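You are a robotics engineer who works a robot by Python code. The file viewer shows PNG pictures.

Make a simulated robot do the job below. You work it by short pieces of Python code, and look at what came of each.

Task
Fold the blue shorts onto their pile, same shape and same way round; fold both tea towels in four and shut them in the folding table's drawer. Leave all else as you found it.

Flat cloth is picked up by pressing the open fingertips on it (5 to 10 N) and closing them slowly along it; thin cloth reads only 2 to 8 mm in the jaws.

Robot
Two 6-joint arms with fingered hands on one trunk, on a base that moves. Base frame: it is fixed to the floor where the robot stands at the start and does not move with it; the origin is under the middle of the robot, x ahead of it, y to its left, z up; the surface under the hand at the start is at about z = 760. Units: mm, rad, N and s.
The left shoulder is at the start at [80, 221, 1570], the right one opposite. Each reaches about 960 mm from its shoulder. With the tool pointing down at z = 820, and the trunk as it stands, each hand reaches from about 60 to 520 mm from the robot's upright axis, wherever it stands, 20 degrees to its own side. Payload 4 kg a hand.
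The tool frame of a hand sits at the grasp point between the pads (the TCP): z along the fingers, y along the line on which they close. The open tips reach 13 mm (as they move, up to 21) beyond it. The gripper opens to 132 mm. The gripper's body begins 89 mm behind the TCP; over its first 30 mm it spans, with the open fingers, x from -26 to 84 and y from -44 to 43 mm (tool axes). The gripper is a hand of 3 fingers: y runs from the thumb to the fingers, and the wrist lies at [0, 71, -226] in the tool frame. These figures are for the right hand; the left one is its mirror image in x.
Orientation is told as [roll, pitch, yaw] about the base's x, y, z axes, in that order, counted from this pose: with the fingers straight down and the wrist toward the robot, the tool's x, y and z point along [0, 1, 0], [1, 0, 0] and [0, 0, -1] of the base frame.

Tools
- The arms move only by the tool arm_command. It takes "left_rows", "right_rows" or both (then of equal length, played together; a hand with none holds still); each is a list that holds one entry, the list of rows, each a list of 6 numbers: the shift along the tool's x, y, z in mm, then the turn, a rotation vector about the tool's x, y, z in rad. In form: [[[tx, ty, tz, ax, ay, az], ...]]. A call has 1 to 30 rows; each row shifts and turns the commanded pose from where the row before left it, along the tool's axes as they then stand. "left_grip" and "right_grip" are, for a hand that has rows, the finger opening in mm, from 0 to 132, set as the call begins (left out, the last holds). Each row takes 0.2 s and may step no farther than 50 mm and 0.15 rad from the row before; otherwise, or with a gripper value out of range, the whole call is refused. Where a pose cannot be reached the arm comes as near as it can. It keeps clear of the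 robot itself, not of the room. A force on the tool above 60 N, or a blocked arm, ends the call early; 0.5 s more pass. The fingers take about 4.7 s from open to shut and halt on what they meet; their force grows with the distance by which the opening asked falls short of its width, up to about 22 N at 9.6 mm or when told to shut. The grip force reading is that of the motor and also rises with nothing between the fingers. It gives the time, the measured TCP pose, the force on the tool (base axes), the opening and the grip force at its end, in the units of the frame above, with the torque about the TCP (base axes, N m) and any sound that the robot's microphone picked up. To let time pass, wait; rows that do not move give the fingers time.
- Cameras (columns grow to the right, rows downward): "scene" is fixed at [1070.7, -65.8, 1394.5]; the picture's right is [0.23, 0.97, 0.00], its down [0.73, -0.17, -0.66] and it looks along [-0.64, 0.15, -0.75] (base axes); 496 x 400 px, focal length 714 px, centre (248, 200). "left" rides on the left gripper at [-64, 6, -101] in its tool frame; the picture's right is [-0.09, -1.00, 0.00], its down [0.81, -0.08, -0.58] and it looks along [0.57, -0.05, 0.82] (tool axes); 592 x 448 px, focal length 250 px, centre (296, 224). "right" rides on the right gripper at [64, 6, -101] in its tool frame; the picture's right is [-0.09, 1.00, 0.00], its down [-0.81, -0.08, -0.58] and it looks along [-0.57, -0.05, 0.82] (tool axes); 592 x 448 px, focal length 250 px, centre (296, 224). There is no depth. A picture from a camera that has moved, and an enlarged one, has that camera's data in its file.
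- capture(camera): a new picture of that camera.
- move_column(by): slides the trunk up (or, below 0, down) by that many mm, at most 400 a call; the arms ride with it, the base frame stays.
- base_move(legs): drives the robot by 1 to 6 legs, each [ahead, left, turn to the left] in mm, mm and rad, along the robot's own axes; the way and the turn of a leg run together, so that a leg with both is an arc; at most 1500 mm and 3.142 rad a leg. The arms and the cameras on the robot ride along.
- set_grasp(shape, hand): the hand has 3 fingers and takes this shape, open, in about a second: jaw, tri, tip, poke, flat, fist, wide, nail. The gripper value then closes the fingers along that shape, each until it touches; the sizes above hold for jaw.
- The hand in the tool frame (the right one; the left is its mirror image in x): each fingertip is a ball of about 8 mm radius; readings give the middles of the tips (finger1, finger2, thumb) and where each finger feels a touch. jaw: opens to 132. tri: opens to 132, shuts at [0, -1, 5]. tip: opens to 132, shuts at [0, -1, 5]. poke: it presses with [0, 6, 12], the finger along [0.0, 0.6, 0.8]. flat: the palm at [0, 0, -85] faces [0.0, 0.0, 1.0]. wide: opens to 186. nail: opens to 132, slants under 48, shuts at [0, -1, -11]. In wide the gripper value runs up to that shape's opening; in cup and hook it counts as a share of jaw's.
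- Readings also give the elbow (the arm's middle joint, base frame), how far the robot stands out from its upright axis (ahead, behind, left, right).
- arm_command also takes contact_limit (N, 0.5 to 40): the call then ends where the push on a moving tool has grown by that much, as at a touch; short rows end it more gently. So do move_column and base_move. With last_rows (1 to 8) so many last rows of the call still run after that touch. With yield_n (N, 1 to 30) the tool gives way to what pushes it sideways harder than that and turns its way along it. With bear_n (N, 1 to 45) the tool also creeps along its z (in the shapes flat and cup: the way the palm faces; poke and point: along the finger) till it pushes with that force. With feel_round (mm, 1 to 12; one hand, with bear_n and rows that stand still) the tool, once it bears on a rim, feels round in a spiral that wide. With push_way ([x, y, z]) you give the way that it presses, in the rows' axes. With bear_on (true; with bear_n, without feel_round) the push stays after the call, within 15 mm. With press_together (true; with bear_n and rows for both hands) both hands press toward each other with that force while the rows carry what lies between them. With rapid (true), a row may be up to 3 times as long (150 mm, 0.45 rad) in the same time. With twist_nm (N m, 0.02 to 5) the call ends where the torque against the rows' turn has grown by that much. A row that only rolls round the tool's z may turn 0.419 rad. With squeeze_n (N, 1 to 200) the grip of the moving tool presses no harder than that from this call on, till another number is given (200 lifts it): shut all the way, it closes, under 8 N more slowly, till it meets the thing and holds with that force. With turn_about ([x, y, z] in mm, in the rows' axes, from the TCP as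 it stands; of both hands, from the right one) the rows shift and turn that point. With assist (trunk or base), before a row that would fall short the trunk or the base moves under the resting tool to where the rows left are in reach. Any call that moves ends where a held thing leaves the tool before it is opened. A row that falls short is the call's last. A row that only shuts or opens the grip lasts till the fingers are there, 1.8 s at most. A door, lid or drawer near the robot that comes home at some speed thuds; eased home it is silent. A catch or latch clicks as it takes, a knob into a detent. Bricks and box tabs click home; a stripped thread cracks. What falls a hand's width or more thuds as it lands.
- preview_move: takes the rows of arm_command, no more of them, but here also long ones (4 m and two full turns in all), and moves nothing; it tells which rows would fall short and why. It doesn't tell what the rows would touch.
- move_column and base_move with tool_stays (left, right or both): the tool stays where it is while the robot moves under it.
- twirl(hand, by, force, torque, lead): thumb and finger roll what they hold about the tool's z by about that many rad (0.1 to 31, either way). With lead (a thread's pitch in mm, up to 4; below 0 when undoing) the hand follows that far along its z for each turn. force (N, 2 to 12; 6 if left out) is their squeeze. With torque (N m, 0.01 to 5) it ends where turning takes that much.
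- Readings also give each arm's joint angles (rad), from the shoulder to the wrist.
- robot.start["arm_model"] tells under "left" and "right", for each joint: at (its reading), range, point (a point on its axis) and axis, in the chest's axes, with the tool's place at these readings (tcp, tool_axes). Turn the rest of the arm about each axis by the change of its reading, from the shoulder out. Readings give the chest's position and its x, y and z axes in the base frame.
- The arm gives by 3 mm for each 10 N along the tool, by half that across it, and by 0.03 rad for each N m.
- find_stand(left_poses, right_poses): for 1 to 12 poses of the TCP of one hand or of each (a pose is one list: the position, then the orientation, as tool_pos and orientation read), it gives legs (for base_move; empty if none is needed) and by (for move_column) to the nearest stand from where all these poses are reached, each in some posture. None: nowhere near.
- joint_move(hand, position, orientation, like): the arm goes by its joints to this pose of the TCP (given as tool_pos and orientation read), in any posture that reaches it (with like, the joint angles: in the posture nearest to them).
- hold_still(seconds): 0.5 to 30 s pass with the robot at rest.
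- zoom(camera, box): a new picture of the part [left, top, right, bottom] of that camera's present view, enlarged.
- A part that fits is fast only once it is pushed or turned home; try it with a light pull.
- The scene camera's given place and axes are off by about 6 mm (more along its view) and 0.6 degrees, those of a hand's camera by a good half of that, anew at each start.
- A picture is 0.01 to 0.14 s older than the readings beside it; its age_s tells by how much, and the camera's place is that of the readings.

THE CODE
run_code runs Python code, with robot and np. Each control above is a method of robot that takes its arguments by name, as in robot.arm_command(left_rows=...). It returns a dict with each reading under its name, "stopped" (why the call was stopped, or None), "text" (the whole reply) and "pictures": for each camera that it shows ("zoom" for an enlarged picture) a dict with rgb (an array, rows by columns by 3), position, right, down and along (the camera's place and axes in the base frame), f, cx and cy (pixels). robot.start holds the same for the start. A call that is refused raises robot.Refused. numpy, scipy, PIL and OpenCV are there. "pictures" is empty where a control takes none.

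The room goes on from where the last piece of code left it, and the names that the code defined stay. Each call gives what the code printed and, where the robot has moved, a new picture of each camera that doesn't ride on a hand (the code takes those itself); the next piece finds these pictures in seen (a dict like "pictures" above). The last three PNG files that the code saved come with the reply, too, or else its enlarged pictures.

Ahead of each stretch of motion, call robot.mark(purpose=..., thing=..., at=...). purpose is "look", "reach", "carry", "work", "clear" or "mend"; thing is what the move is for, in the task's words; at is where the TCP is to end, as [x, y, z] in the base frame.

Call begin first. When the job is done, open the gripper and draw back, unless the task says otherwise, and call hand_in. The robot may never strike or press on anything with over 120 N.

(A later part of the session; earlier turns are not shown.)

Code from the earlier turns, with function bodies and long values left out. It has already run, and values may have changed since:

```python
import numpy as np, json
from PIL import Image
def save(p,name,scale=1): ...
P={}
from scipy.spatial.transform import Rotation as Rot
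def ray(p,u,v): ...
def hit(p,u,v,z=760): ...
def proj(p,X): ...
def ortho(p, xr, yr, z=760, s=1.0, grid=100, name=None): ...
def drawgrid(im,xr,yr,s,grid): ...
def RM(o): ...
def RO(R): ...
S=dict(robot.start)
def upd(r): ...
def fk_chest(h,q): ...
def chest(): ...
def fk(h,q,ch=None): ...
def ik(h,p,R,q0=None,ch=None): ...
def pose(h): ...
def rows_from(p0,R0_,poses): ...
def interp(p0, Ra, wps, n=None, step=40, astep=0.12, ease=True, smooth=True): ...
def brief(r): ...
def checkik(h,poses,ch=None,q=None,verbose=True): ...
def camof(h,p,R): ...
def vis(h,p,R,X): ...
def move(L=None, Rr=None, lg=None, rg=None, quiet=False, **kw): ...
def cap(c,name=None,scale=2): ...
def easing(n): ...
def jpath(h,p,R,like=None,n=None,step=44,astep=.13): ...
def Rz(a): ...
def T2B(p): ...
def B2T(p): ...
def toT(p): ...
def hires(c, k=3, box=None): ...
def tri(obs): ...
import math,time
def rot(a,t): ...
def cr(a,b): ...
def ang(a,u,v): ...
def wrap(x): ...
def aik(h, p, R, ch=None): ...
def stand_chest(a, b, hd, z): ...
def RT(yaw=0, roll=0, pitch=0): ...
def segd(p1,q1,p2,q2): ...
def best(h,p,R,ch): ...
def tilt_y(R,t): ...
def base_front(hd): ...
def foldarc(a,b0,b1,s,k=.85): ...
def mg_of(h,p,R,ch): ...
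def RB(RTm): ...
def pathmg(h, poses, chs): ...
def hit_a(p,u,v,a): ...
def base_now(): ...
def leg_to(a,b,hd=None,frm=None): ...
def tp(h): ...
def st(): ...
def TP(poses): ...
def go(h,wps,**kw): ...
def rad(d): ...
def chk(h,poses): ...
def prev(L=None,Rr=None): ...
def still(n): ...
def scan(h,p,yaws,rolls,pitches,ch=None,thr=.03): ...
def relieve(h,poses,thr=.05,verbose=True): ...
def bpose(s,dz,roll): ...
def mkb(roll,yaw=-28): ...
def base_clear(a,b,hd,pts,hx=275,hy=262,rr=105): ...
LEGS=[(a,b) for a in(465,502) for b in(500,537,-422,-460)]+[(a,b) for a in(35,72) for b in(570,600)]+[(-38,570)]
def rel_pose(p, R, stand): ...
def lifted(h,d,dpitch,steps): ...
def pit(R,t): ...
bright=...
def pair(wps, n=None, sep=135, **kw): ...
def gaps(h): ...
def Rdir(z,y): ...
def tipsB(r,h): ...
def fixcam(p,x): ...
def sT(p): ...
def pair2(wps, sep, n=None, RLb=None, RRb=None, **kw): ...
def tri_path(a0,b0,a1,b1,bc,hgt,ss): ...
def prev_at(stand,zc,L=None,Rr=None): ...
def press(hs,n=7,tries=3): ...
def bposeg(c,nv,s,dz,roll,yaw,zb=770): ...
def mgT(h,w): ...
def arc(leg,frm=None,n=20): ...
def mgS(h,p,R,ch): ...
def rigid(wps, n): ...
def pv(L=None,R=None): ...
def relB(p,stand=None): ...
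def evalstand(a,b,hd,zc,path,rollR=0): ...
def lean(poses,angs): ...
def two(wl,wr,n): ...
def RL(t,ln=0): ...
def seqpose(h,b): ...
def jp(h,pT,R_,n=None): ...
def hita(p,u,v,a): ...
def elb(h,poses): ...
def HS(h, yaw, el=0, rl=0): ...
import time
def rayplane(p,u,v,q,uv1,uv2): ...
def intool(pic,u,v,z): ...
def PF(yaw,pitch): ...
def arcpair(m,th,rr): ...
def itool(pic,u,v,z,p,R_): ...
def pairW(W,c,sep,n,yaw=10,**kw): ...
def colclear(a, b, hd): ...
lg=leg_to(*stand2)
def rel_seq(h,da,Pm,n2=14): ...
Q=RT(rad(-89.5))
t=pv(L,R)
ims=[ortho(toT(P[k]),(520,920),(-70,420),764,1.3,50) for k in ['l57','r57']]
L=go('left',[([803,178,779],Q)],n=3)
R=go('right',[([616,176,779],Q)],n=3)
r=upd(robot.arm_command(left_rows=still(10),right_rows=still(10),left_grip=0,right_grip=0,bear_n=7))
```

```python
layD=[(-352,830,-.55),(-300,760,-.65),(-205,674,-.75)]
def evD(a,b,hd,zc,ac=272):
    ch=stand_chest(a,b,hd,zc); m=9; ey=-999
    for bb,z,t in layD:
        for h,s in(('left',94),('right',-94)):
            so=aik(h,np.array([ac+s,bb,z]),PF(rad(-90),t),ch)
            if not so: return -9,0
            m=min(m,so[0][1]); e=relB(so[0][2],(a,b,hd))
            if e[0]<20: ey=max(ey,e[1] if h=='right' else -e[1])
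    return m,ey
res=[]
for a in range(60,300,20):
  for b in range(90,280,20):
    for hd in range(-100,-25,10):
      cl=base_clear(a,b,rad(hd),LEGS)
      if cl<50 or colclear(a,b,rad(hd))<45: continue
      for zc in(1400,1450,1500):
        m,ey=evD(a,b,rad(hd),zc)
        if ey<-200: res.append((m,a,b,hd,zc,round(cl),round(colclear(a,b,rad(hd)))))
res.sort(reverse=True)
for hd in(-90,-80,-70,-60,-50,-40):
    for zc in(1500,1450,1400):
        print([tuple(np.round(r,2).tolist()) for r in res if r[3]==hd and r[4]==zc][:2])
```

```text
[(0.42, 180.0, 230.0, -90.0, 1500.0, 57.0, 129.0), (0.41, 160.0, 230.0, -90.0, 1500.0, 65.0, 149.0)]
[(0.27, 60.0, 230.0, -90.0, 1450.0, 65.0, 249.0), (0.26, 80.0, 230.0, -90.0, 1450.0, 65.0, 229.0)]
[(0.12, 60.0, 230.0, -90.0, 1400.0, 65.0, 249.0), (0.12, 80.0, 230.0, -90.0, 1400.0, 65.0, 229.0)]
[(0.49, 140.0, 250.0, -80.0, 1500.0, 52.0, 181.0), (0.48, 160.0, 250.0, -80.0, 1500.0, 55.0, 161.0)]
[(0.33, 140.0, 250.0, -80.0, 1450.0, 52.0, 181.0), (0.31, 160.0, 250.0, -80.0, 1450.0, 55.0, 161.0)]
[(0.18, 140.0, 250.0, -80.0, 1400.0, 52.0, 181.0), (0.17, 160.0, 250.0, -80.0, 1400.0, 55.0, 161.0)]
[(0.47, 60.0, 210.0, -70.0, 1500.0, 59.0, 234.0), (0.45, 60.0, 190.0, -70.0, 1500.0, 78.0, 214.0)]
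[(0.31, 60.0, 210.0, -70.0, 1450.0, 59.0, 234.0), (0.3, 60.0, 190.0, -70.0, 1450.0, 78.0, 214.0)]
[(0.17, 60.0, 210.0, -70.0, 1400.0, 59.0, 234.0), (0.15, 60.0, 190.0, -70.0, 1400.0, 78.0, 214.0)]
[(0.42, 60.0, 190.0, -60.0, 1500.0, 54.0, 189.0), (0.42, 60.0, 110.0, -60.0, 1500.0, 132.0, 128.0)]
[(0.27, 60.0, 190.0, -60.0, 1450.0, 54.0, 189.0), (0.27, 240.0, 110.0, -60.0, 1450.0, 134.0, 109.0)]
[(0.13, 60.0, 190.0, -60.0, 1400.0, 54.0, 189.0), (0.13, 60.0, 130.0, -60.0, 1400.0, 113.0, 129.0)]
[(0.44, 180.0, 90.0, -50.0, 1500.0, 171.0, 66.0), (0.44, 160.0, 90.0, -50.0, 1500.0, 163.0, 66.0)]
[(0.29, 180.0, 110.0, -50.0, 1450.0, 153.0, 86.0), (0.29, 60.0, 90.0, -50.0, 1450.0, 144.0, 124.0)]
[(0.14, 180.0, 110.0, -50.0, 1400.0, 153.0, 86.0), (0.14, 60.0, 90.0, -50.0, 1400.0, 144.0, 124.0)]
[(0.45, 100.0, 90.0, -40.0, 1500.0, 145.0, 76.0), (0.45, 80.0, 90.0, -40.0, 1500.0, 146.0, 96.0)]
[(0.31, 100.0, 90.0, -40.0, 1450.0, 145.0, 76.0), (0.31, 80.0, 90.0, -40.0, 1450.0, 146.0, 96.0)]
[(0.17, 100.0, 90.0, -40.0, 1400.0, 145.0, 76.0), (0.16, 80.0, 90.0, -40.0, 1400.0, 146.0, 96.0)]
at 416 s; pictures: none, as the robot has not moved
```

```python
stand3=(220,170,rad(-62)); print(evD(*stand3,1500),base_clear(*stand3,LEGS),colclear(*stand3))
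pR,QR=rel_pose([360,-150,1000],PF(rad(-90),-.6),stand3); pL,QL=rel_pose([549,-150,1000],PF(rad(-90),-.6),stand3); print(pR,pL)
pl_,Rl=tp('left'); pr_,Rr_=tp('right')
def rigid2(wps,n):
    # wps: (centre a, centre b, z, pair yaw, pitch, sep); start from the present poses
    from scipy.interpolate import PchipInterpolator
    pl,Rl=tp('left'); pr,Rr_=tp('right'); c=(pl+pr)/2; d=pl-pr
    yaw=math.atan2(-d[0],d[1]); zt=Rz(-yaw)@Rl[:,2]; pt=-math.atan2(zt[0],-zt[2])
    W=np.array([[c[0],c[1],c[2],yaw,pt,np.linalg.norm(d[:2])]]+[list(w) for w in wps],float)
    dd=[max(np.linalg.norm(W[i+1,:3]-W[i,:3])+abs(W[i+1,3]-W[i,3])*W[i,5]/2,abs(W[i+1,4]-W[i,4])*330,abs(W[i+1,3]-W[i,3])*330,1e-3) for i in range(len(W)-1)]
    t=np.r_[0,np.cumsum(dd)]; X=PchipInterpolator(t,W)(np.clip(easing(n)*t[-1],0,t[-1]))
    L=[];R=[]
    for a,b,z,y,p,s in X:
        e=Rz(y)@np.array([0,s/2,0]); Q=PF(y,p)
        L.append((np.array([a,b,z])+e,Q)); R.append((np.array([a,b,z])-e,Q))
    return TP(L),TP(R)
cm=(pR+pL)/2; ym=math.atan2(-(pL-pR)[0],(pL-pR)[1])
L,R=rigid2([(709,177,840,rad(-89.5),-.12,189),(707,172,950,rad(-86),-.42,190),(cm[0],cm[1],1000,ym,-.6,190)],18)
chk('left',L);chk('right',R); t=pv(L,R); print(t)
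```

```text
(np.float64(0.3784239192252481), np.float64(-220.67828789554332)) 109.34192218691575 131.7998446597876
[ 539.40409434   -9.70634817 1000.        ] [ 699.93728511   90.04381304 1000.        ]
left 18 rows, min margin -0.07 max joint step 0.16
right 18 rows, min margin 0.0 max joint step 0.12
left hand would fall short: row 13, 15, 18 (row 13: joint 5 at its end (1 is at the shoulder); short by 16.0 mm and 0.052 rad; no clear posture reache | right hand would fall short: row 5, 7 (row 5: the arm would meet the other arm; short by 21.0 mm and 0.052 rad; another posture of the arm reaches the
at 416 s; pictures: scene
```

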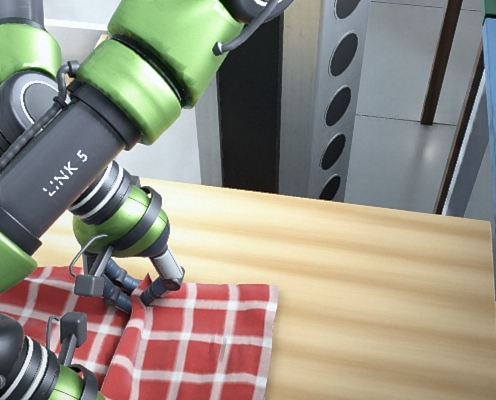

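```python
for (y1,y2,p1,p2,p3,ln) in[(-88,-78,-.2,-.62,-.85,0),(-88,-78,-.2,-.62,-.85,.2),(-88,-78,-.2,-.62,-.85,-.2),(-84,-72,-.25,-.65,-.85,0)]:
    L,R=rigid2([(709,174,840,rad(y1),p1,189),(700,150,945,rad(y2),p2,190),(cm[0],cm[1],1000,ym,p3,190)],18)
    R=lean(R,ln*np.sin(np.pi*np.clip((np.arange(18)+1)/16,0,1))**.7)
    print(y1,y2,ln); chk('left',L);chk('right',R); print(pv(L,R))
```

```text
-88 -78 0
left 18 rows, min margin 0.15 max joint step 0.13
right 18 rows, min margin 0.1 max joint step 0.09
right hand would fall short: row 5, 6 (row 5: the arm would meet the other arm; short by 13.0 mm and 0.052 rad; another posture of the arm reaches the
-88 -78 0.2
left 18 rows, min margin 0.15 max joint step 0.13
right 18 rows, min margin 0.1 max joint step 0.11
ok
-88 -78 -0.2
left 18 rows, min margin 0.15 max joint step 0.13
right 18 rows, min margin 0.05 max joint step 0.12
right hand would fall short: row 3, 4 (row 3: the arm would meet the other arm; short by 5.0 mm and 0.017 rad; another posture of the arm reaches the 
-84 -72 0
left 18 rows, min margin 0.17 max joint step 0.12
right 18 rows, min margin 0.1 max joint step 0.09
ok
at 416 s; pictures: scene
```

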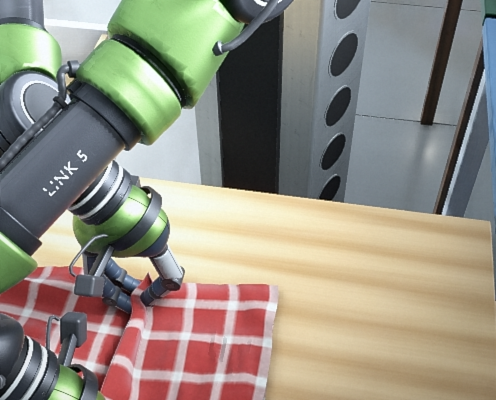

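```python
robot.mark(purpose='work',thing='red tea towel',at=[float(x) for x in R[-1][0]])
r=move(L=L,Rr=R,quiet=True); print(r['stopped'],gaps('left'),gaps('right')); st()
time.sleep(1)
P['r59']=cap('right'); P['l59']=cap('left'); P['s59']=cap('scene'); bright(P['r59'],'a.png',.8,1.4); bright(P['l59'],'c.png',.8,1.4); bright(P['s59'],'b.png',.9,2)
```

```text
None [4.6, 6.2] [2.8, 3.7]
base T 252 188 -30.1 chest z 1500.0
  left T [700.7  90.6 997.3] rpy deg [ -0.4 -48.3 -57.7] open 0.3 F [0.0, -2.2, 1.7] q [-0.07, -0.337, 0.0, 2.215, 0.063, -1.745, -0.398]
  right T [539.2 -10.3 997.9] rpy deg [ -0.4 -48.8 -57.6] open 2.0 F [0.2, -0.7, -1.1] q [-1.018, -0.194, 0.0, 2.094, -0.162, -1.89, 1.449]
at 421 s; pictures: scene, a.png, c.png, b.png
```

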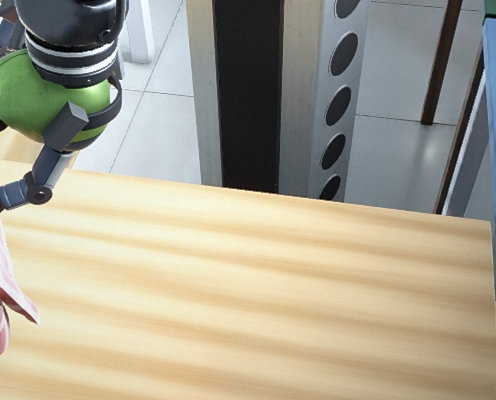

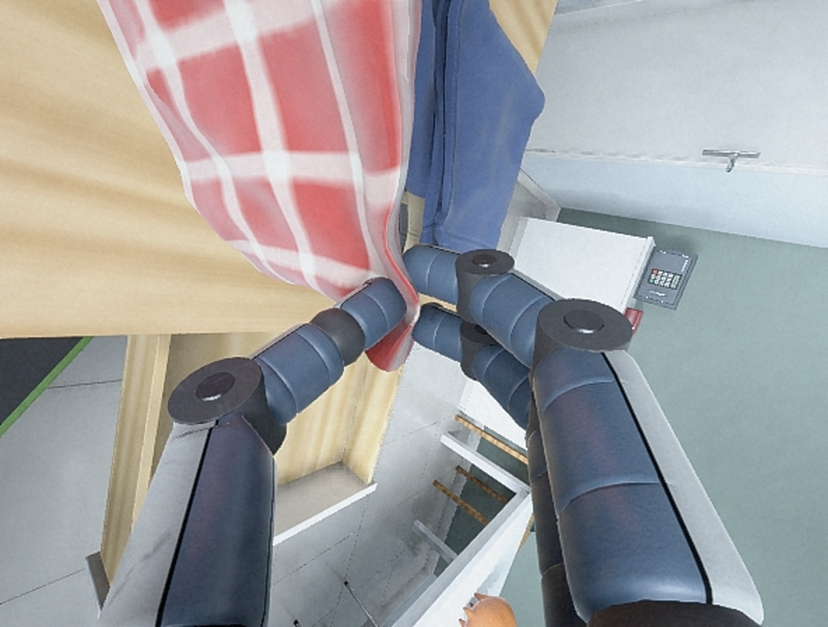

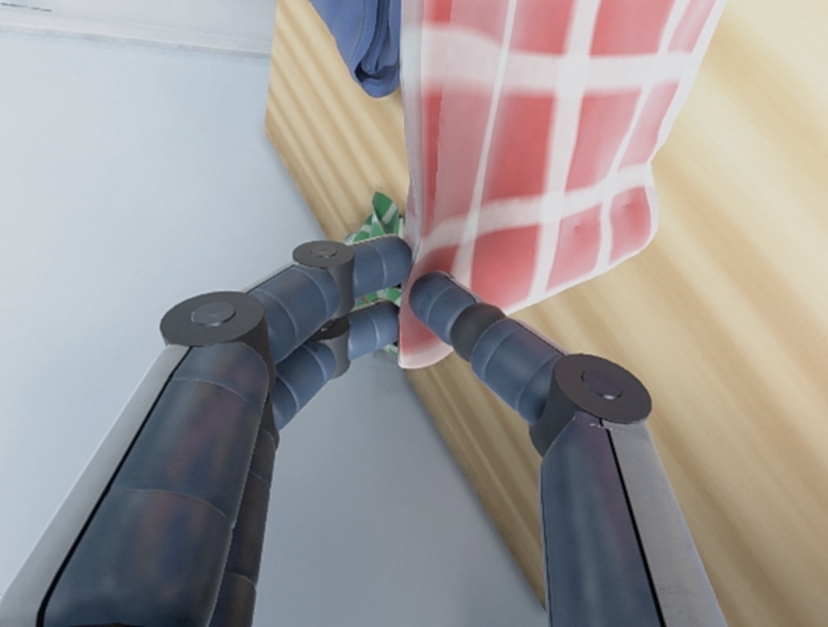

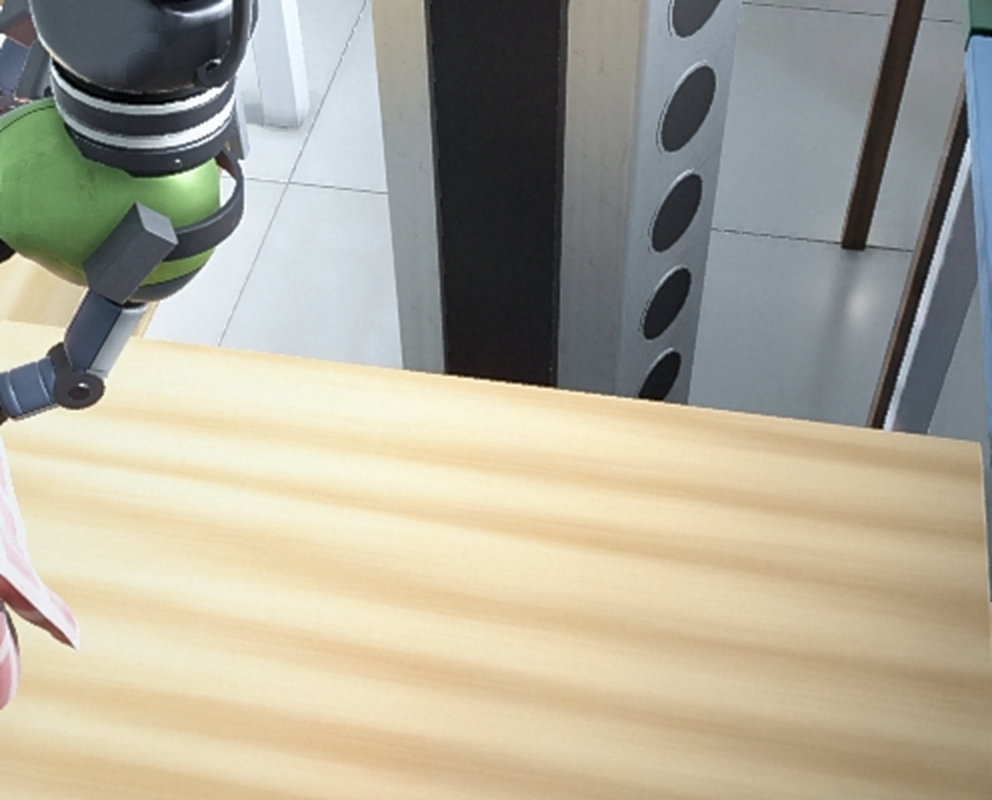

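```python
X,e=tri([(toT(P['l59']),657/1.4,228/1.4),(sT(P['s59']),76/2,648/2)]); pl_,Rl=tp('left'); print(X,e,Rz(-ym)@(X-pl_))
lg=leg_to(*stand3); A=arc(lg,n=6); print(lg,[round(base_clear(a,b,h,LEGS)) for a,b,h in A],[round(colclear(a,b,h)) for a,b,h in A])
robot.mark(purpose='carry',thing='red tea towel',at=[float(x) for x in T2B([360,-150,1000])])
r=upd(robot.base_move(legs=[lg])); print(r['stopped']); st()
P['r60']=cap('right'); P['l60']=cap('left'); bright(P['r60'],'a.png',.8,1.4); bright(P['l60'],'c.png',.8,1.4)
ortho(toT(P['r60']),(0,470),(-480,30),722,1.4,50,'o1.png')
```

```text
[688.39917574 108.21960715 819.57125591] [0.8, 0.8] [ -21.42892821   -1.18146837 -177.72874409]
[-8.925177477166445, -35.850855231091565, -0.5559831567151234] [91, 99, 110, 123, 124, 118, 109] [120, 127, 135, 143, 142, 137, 132]
None
base T 221 171 -62.4 chest z 1500.0
  left T [ 552.6 -151.8  997.2] rpy deg [ -0.5 -48.3 -89.6] open 0.5 F [-1.1, -1.9, 1.1] q [-0.068, -0.337, 0.0, 2.215, 0.065, -1.745, -0.4]
  right T [ 362.1 -152.1  997.8] rpy deg [ -0.5 -48.8 -89.4] open 2.0 F [-1.4, -0.4, 0.0] q [-1.018, -0.192, 0.0, 2.094, -0.162, -1.89, 1.449]
at 423 s; pictures: scene, a.png, c.png, o1.png
```

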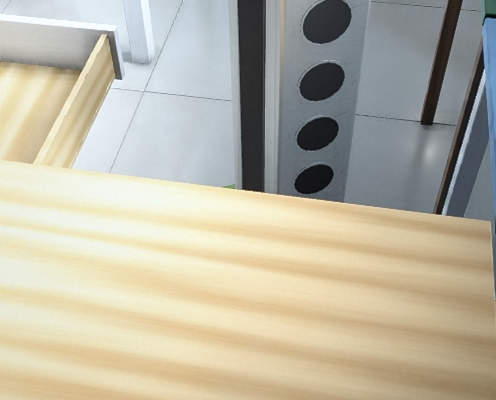

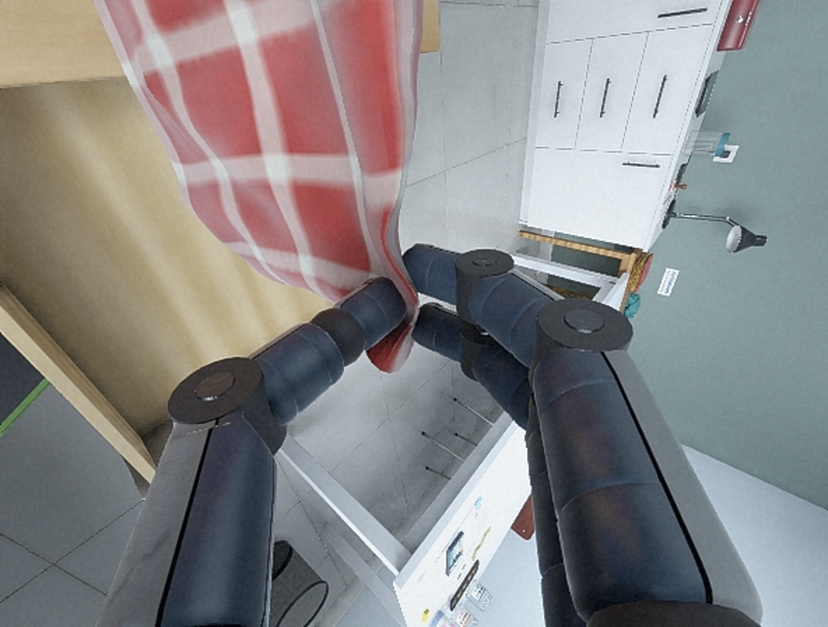

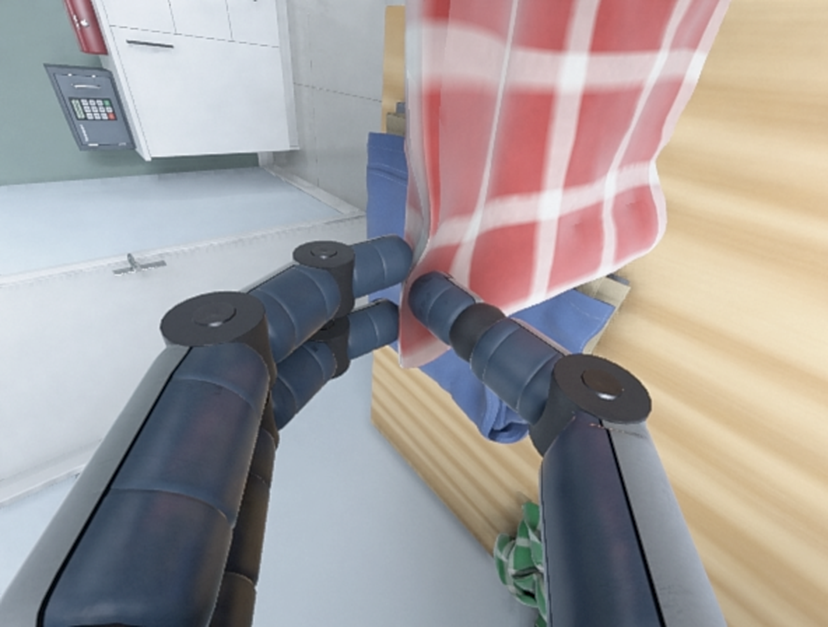

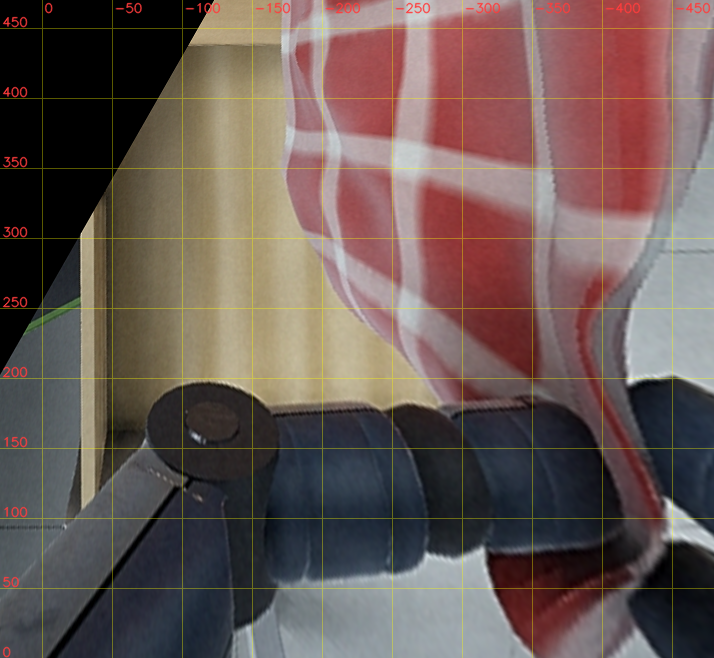

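```python
ac=262; Y=rad(-90)
L,R=rigid2([(330,-215,975,Y,-.8,190),(ac,-330,880,Y,-.65,190),(ac,-350,822,Y,-.6,190)],13)
chk('left',L);chk('right',R); t=pv(L,R); print(t); assert t=='ok'
robot.mark(purpose='carry',thing='red tea towel',at=[float(x) for x in T2B([ac-95,-160,676])])
r=move(L=L,Rr=R,quiet=True); print(r['stopped'],gaps('left'),gaps('right')); st()
P['r61']=cap('right'); P['l61']=cap('left'); bright(P['r61'],'a.png',.8,1.4); bright(P['l61'],'c.png',.8,1.4)
L,R=rigid2([(ac,-305,798,Y,-.62,190),(ac,-230,742,Y,-.65,190),(ac,-162,678,Y,-.68,190)],11)
chk('left',L);chk('right',R); t=pv(L,R); print(t)
```

```text
left 13 rows, min margin 0.26 max joint step 0.16
right 13 rows, min margin 0.13 max joint step 0.17
ok
None [3.2, 3.6] [2.8, 3.7]
base T 221 171 -62.4 chest z 1500.0
  left T [ 357.  -350.2  822.3] rpy deg [  0.  -34.6 -89.8] open 0.7 F [-0.9, -1.1, 1.6] q [-0.682, 0.335, 0.0, 1.023, 0.019, -1.447, 0.197]
  right T [ 166.6 -350.6  821.7] rpy deg [  0.3 -34.5 -90.2] open 2.0 F [-1.1, -0.2, 0.0] q [0.117, -0.22, 0.0, 1.676, 0.038, -1.541, 0.367]
left 11 rows, min margin 0.57 max joint step 0.07
right 11 rows, min margin 0.49 max joint step 0.1
ok
at 429 s; pictures: scene, a.png, c.png
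```

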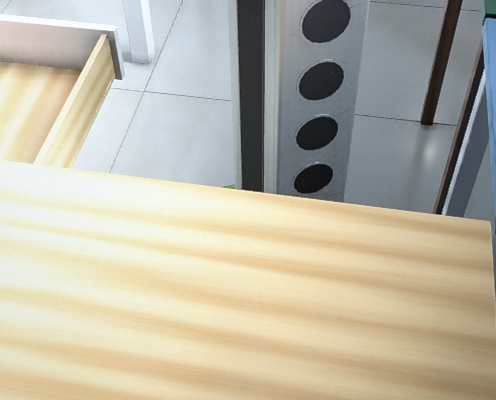

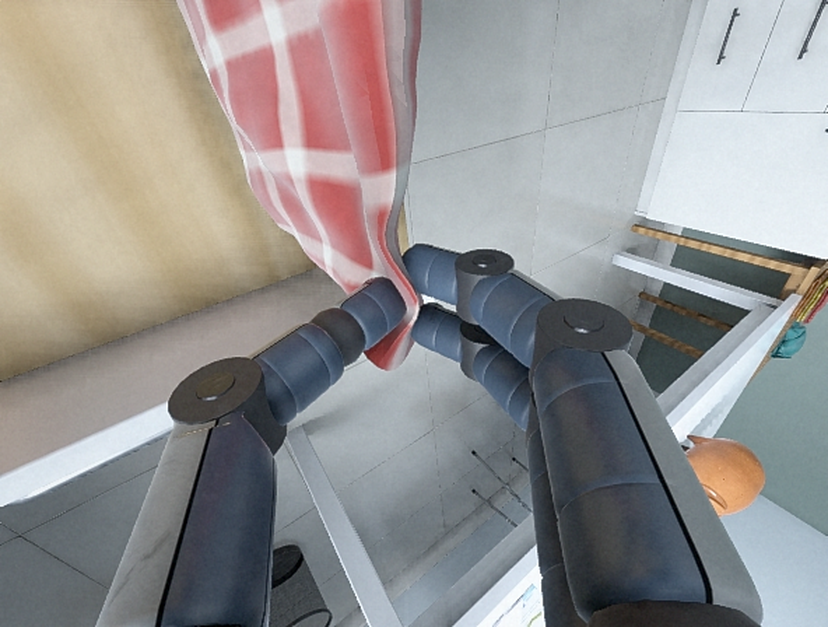

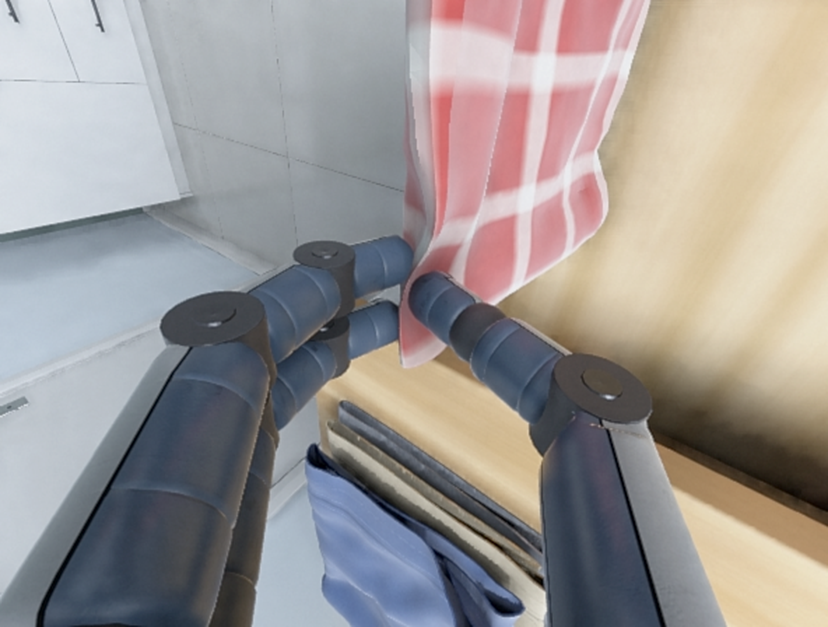

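```python
r=move(L=L,Rr=R,quiet=True); print(r['stopped'],gaps('left'),gaps('right')); st()
P['r62']=cap('right'); P['l62']=cap('left'); bright(P['r62'],'a.png',.8,1.4); bright(P['l62'],'c.png',.8,1.4)
```

```text
None [3.2, 3.6] [2.8, 3.7]
base T 221 171 -62.4 chest z 1500.0
  left T [ 357.8 -161.3  679.1] rpy deg [  0.2 -38.7 -90.2] open 0.7 F [-1.3, -1.7, 1.4] q [-0.817, -0.028, 0.0, 0.998, 0.007, -0.993, 0.326]
  right T [ 166.6 -160.8  679.3] rpy deg [  0.  -38.7 -89.9] open 2.0 F [-1.4, -0.5, 0.3] q [-0.529, -0.422, 0.0, 1.321, 0.023, -0.911, 1.0]
at 431 s; pictures: scene, a.png, c.png
```

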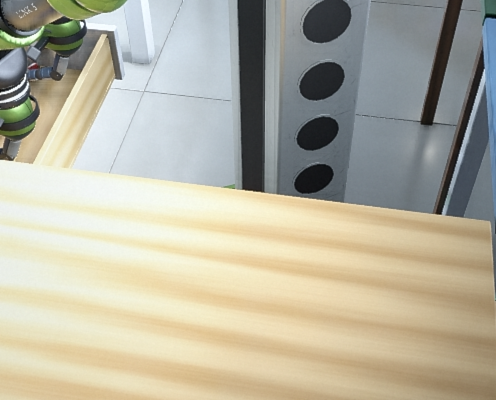

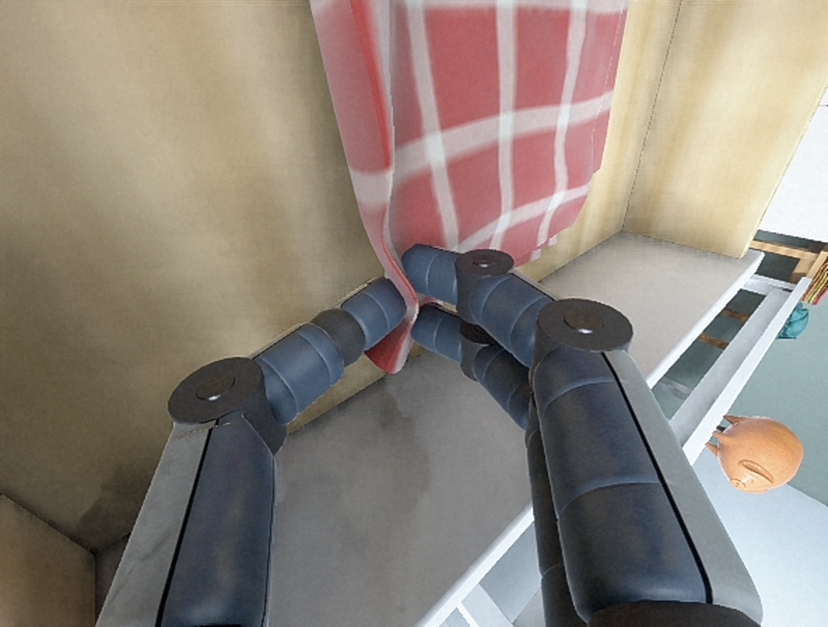

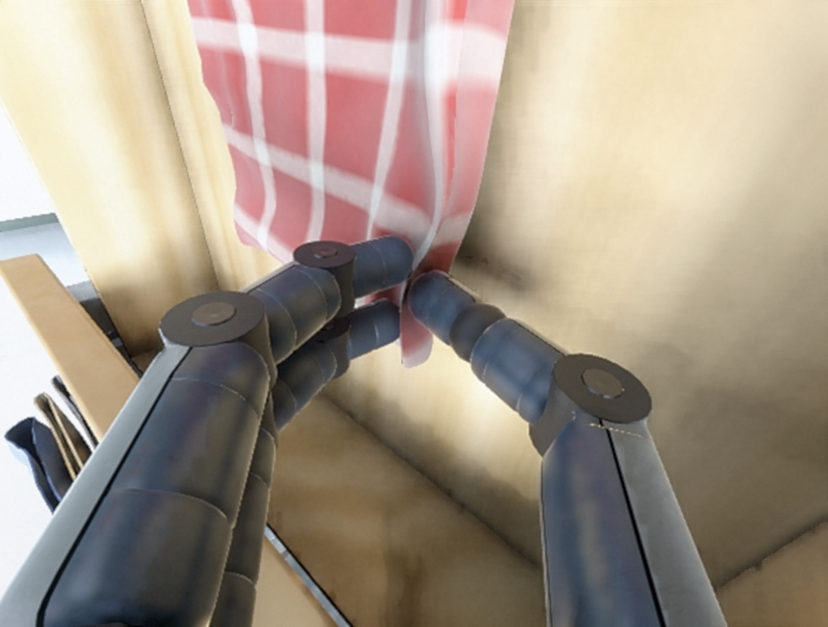

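```python
standP=(400,165,0)
PRt=rel_pose([900,-60,985],RT(rad(-100),0,-.3),standP); PLt=rel_pose([800,290,1090],HS('left',rad(-28),rad(5)),standP); print(PRt[0],PLt[0])
def out_seq(h,Pm,n2):
    p,R_=tp(h); q=p+[0,10,-3]; o=interp(p,R_,[(q,R_)],n=2)+[(q,R_)]*2
    Rm=Rot.from_matrix(np.array([R_,R_,R_,Pm[1]])).mean().as_matrix()
    o+=interp(q,R_,[(q+[0,28,22],R_),(q+[0,25,130],R_),(np.array([q[0],(q[1]*2+Pm[0][1])/3,900]),Rm),Pm],n=n2)
    return TP(o)
L=out_seq('left',PLt,24); R=out_seq('right',PRt,24)
chk('left',L);chk('right',R); t=pv(L,R); print(t)
```

```text
[ 253.385074   -376.30680687  985.        ] [ 517.23563212 -125.54221013 1090.        ]
left 28 rows, min margin 0.35 max joint step 0.15
right 28 rows, min margin 0.21 max joint step 0.2
left hand would fall short: row 24, 25, 26, 27, 28 (row 24: the arm would meet the robot's body; short by 6.0 mm and 0.035 rad; the last pose is in re
at 431 s; pictures: scene
```

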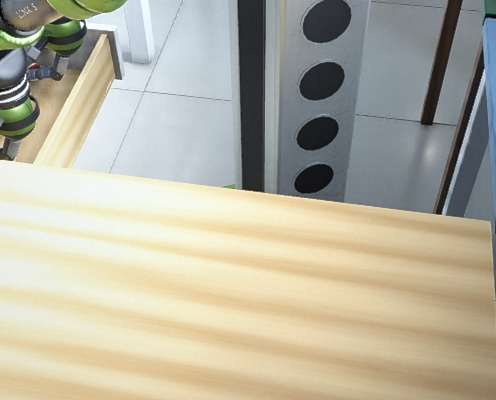

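```python
PLt=rel_pose([860,215,1000],HS('left',rad(-32),rad(-12)),standP); print(PLt[0])
L=out_seq('left',PLt,24); chk('left',L); t=pv(L,R); print(t); assert t=='ok'
robot.mark(purpose='clear',thing='red tea towel',at=[float(x) for x in R[-1][0]])
r=move(L=L,Rr=R,lg=26,rg=26,quiet=True); print(r['stopped']); st()
P['r63']=hires('right',2); bright(P['r63'],'a.png',.8,.9)
ortho(toT(P['r63']),(60,470),(-450,0),650,1.8,50,'o1.png')
```

```text
[ 478.56500236 -213.46025375 1000.        ]
left 28 rows, min margin 0.54 max joint step 0.14
ok
None
base T 221 171 -62.4 chest z 1500.0
  left T [ 479.7 -213.4  999. ] rpy deg [-78.    0.1  -4.3] open 26.5 F [-0.3, -3.6, 2.5] q [0.045, -0.382, 0.0, 1.794, 1.449, -1.295, 0.014]
  right T [ 254.1 -375.3  984.7] rpy deg [  16.8    2.8 -161.9] open 26.7 F [-1.2, 0.1, -0.4] q [0.204, -0.084, 0.0, 1.983, 0.756, -1.607, 1.581]
at 438 s; pictures: scene, a.png, o1.png
```

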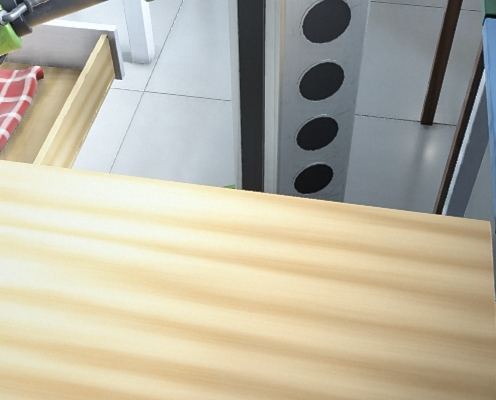

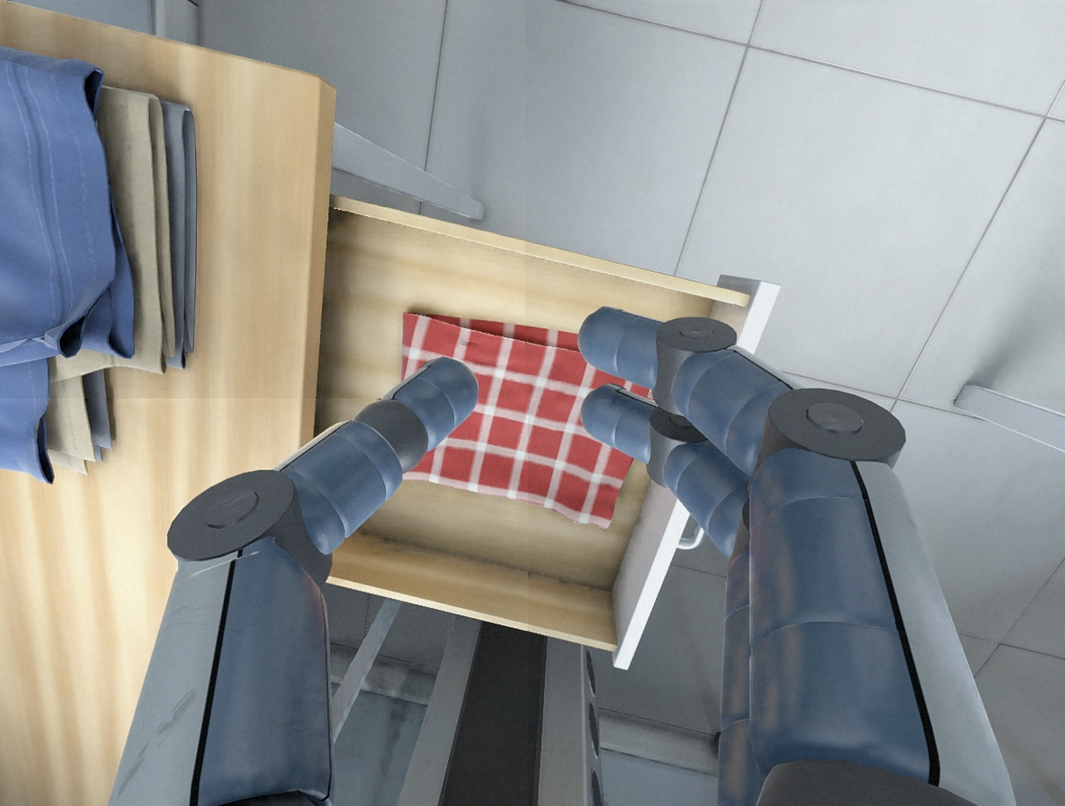

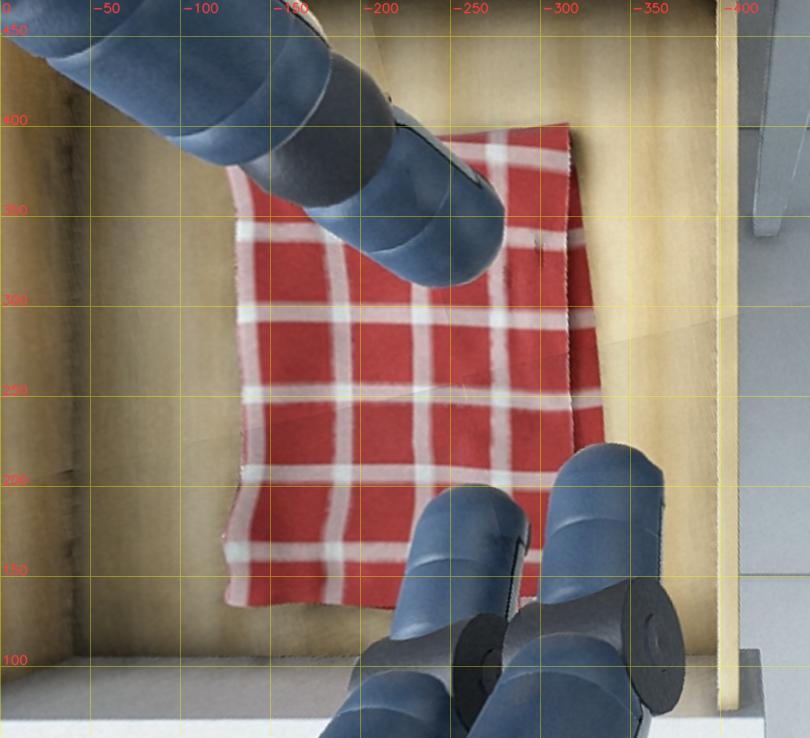

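```python
lg=leg_to(*standP); A=arc(lg,n=8); print(lg,[round(base_clear(a,b,h,LEGS)) for a,b,h in A],[round(colclear(a,b,h)) for a,b,h in A])
robot.mark(purpose='reach',thing='green tea towel',at=[float(x) for x in T2B([900,-60,985])])
r=upd(robot.base_move(legs=[lg])); print(r['stopped']); st()
P['r64']=hires('right',4,box=[120,0,472,200]); P['l64']=hires('left',4,box=[150,40,450,300]); bright(P['r64'],'a.png',.8,.8); bright(P['l64'],'b.png',.8,.8)
```

```text
[164.09706283174071, 91.96461613283145, 1.0891209795213608] [107, 117, 124, 126, 124, 117, 106, 92, 73] [130, 125, 119, 96, 77, 63, 54, 49, 50]
None
base T 397 161 0.3 chest z 1500.0
  left T [857.3 216.9 999.2] rpy deg [-77.9   0.   58.2] open 26.5 F [2.4, -1.7, 2.5] q [0.045, -0.38, 0.0, 1.794, 1.449, -1.295, 0.016]
  right T [896.7 -57.9 984.6] rpy deg [ 16.8   2.8 -99.4] open 26.7 F [-0.7, -0.2, -0.3] q [0.202, -0.08, 0.0, 1.981, 0.756, -1.607, 1.581]
at 441 s; pictures: scene, a.png, b.png
```

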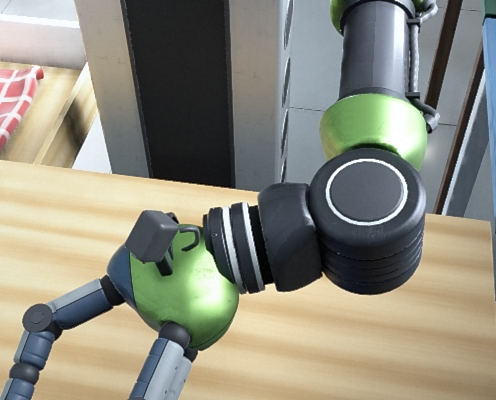

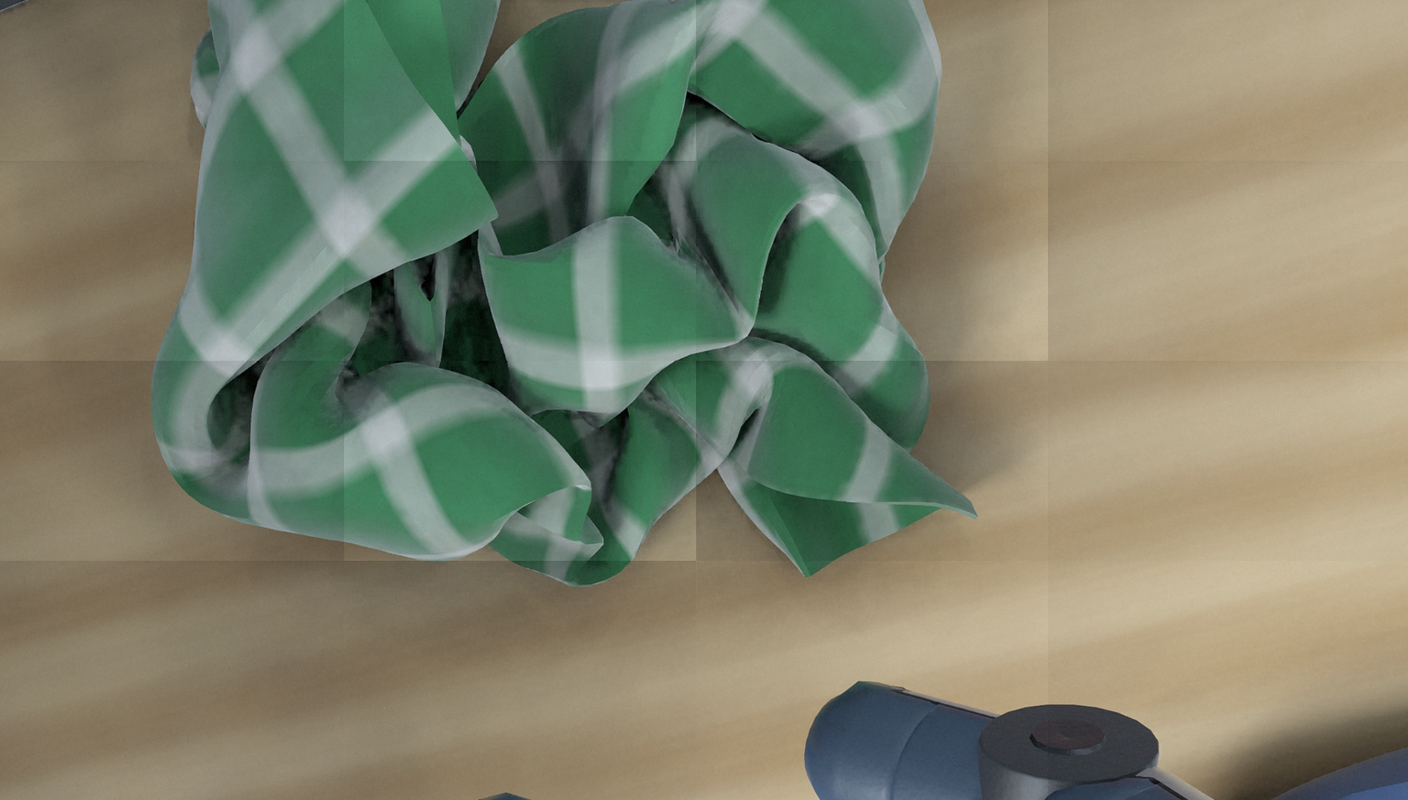

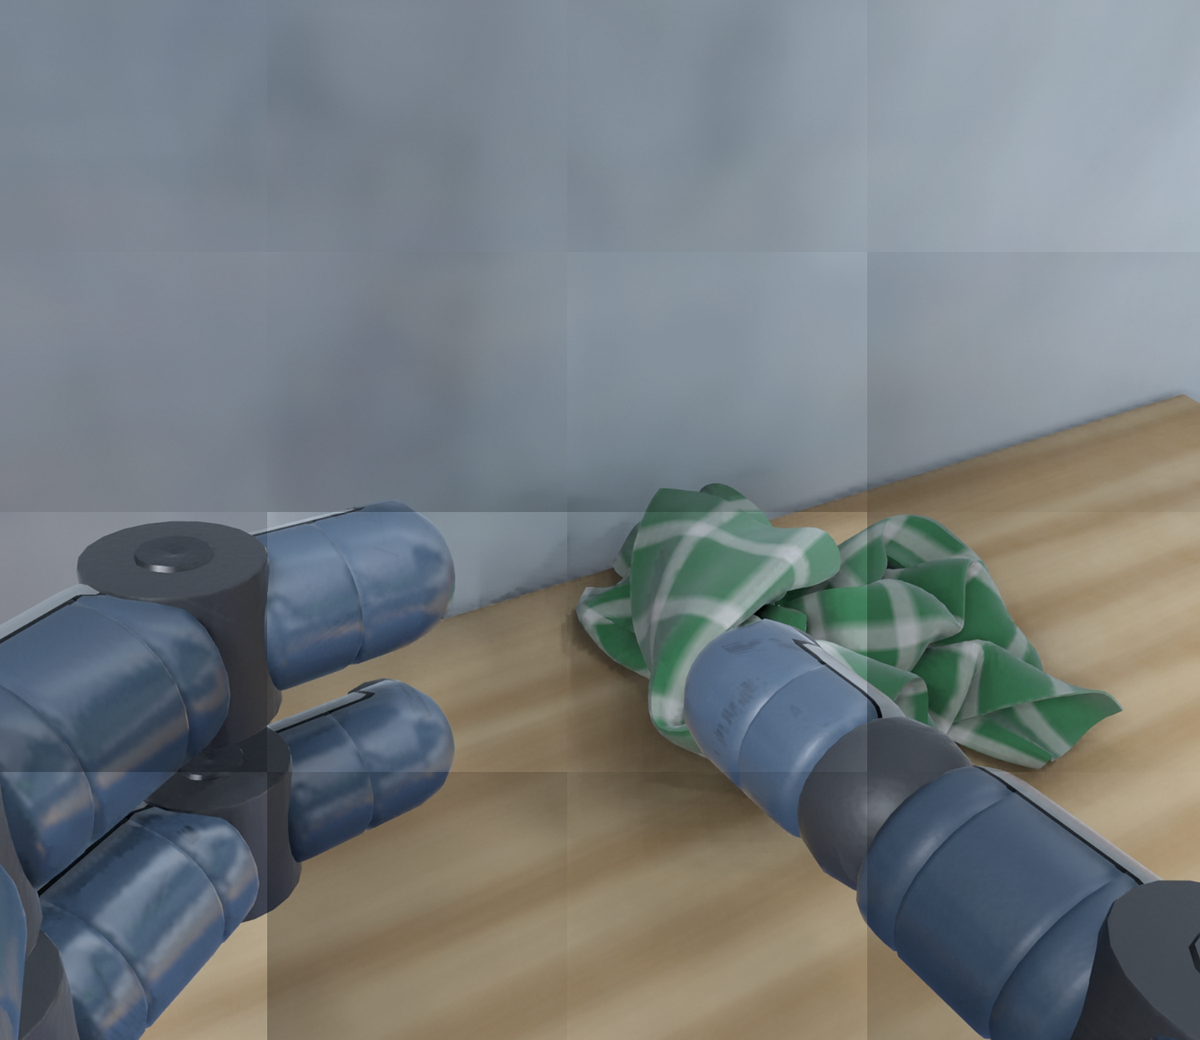

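```python
z1=robot.zoom(camera='right',box=[270,65,380,155])['pictures']['zoom']; bright(z1,'a.png',.7,2)
z2=robot.zoom(camera='left',box=[365,180,445,245])['pictures']['zoom']; bright(z2,'b.png',.7,2)
pr=toT(P['r64']); pl=toT(P['l64']); k=1/.8
for nm,(u1,v1,u2,v2) in dict(tip=(976,516,1122,709),low=(808,577,1045,770),stripe_top=(862,500,1030,707),bend=(752,480,975,718)).items():
    print(nm,tri([(pr,u1*k,v1*k),(pl,u2*k,v2*k)]))
```

```text
tip (array([ 922.70546373, -133.10451851,  780.01118168]), [1.6, 1.6])
low (array([917.89342947, -81.80160875, 768.84983335]), [1.8, 1.8])
stripe_top (array([ 940.38333741, -100.03114303,  776.327341  ]), [3.5, 3.5])
bend (array([951.04530135, -70.91688264, 774.71483399]), [0.1, 0.1])
at 441 s; pictures: a.png, b.png
```

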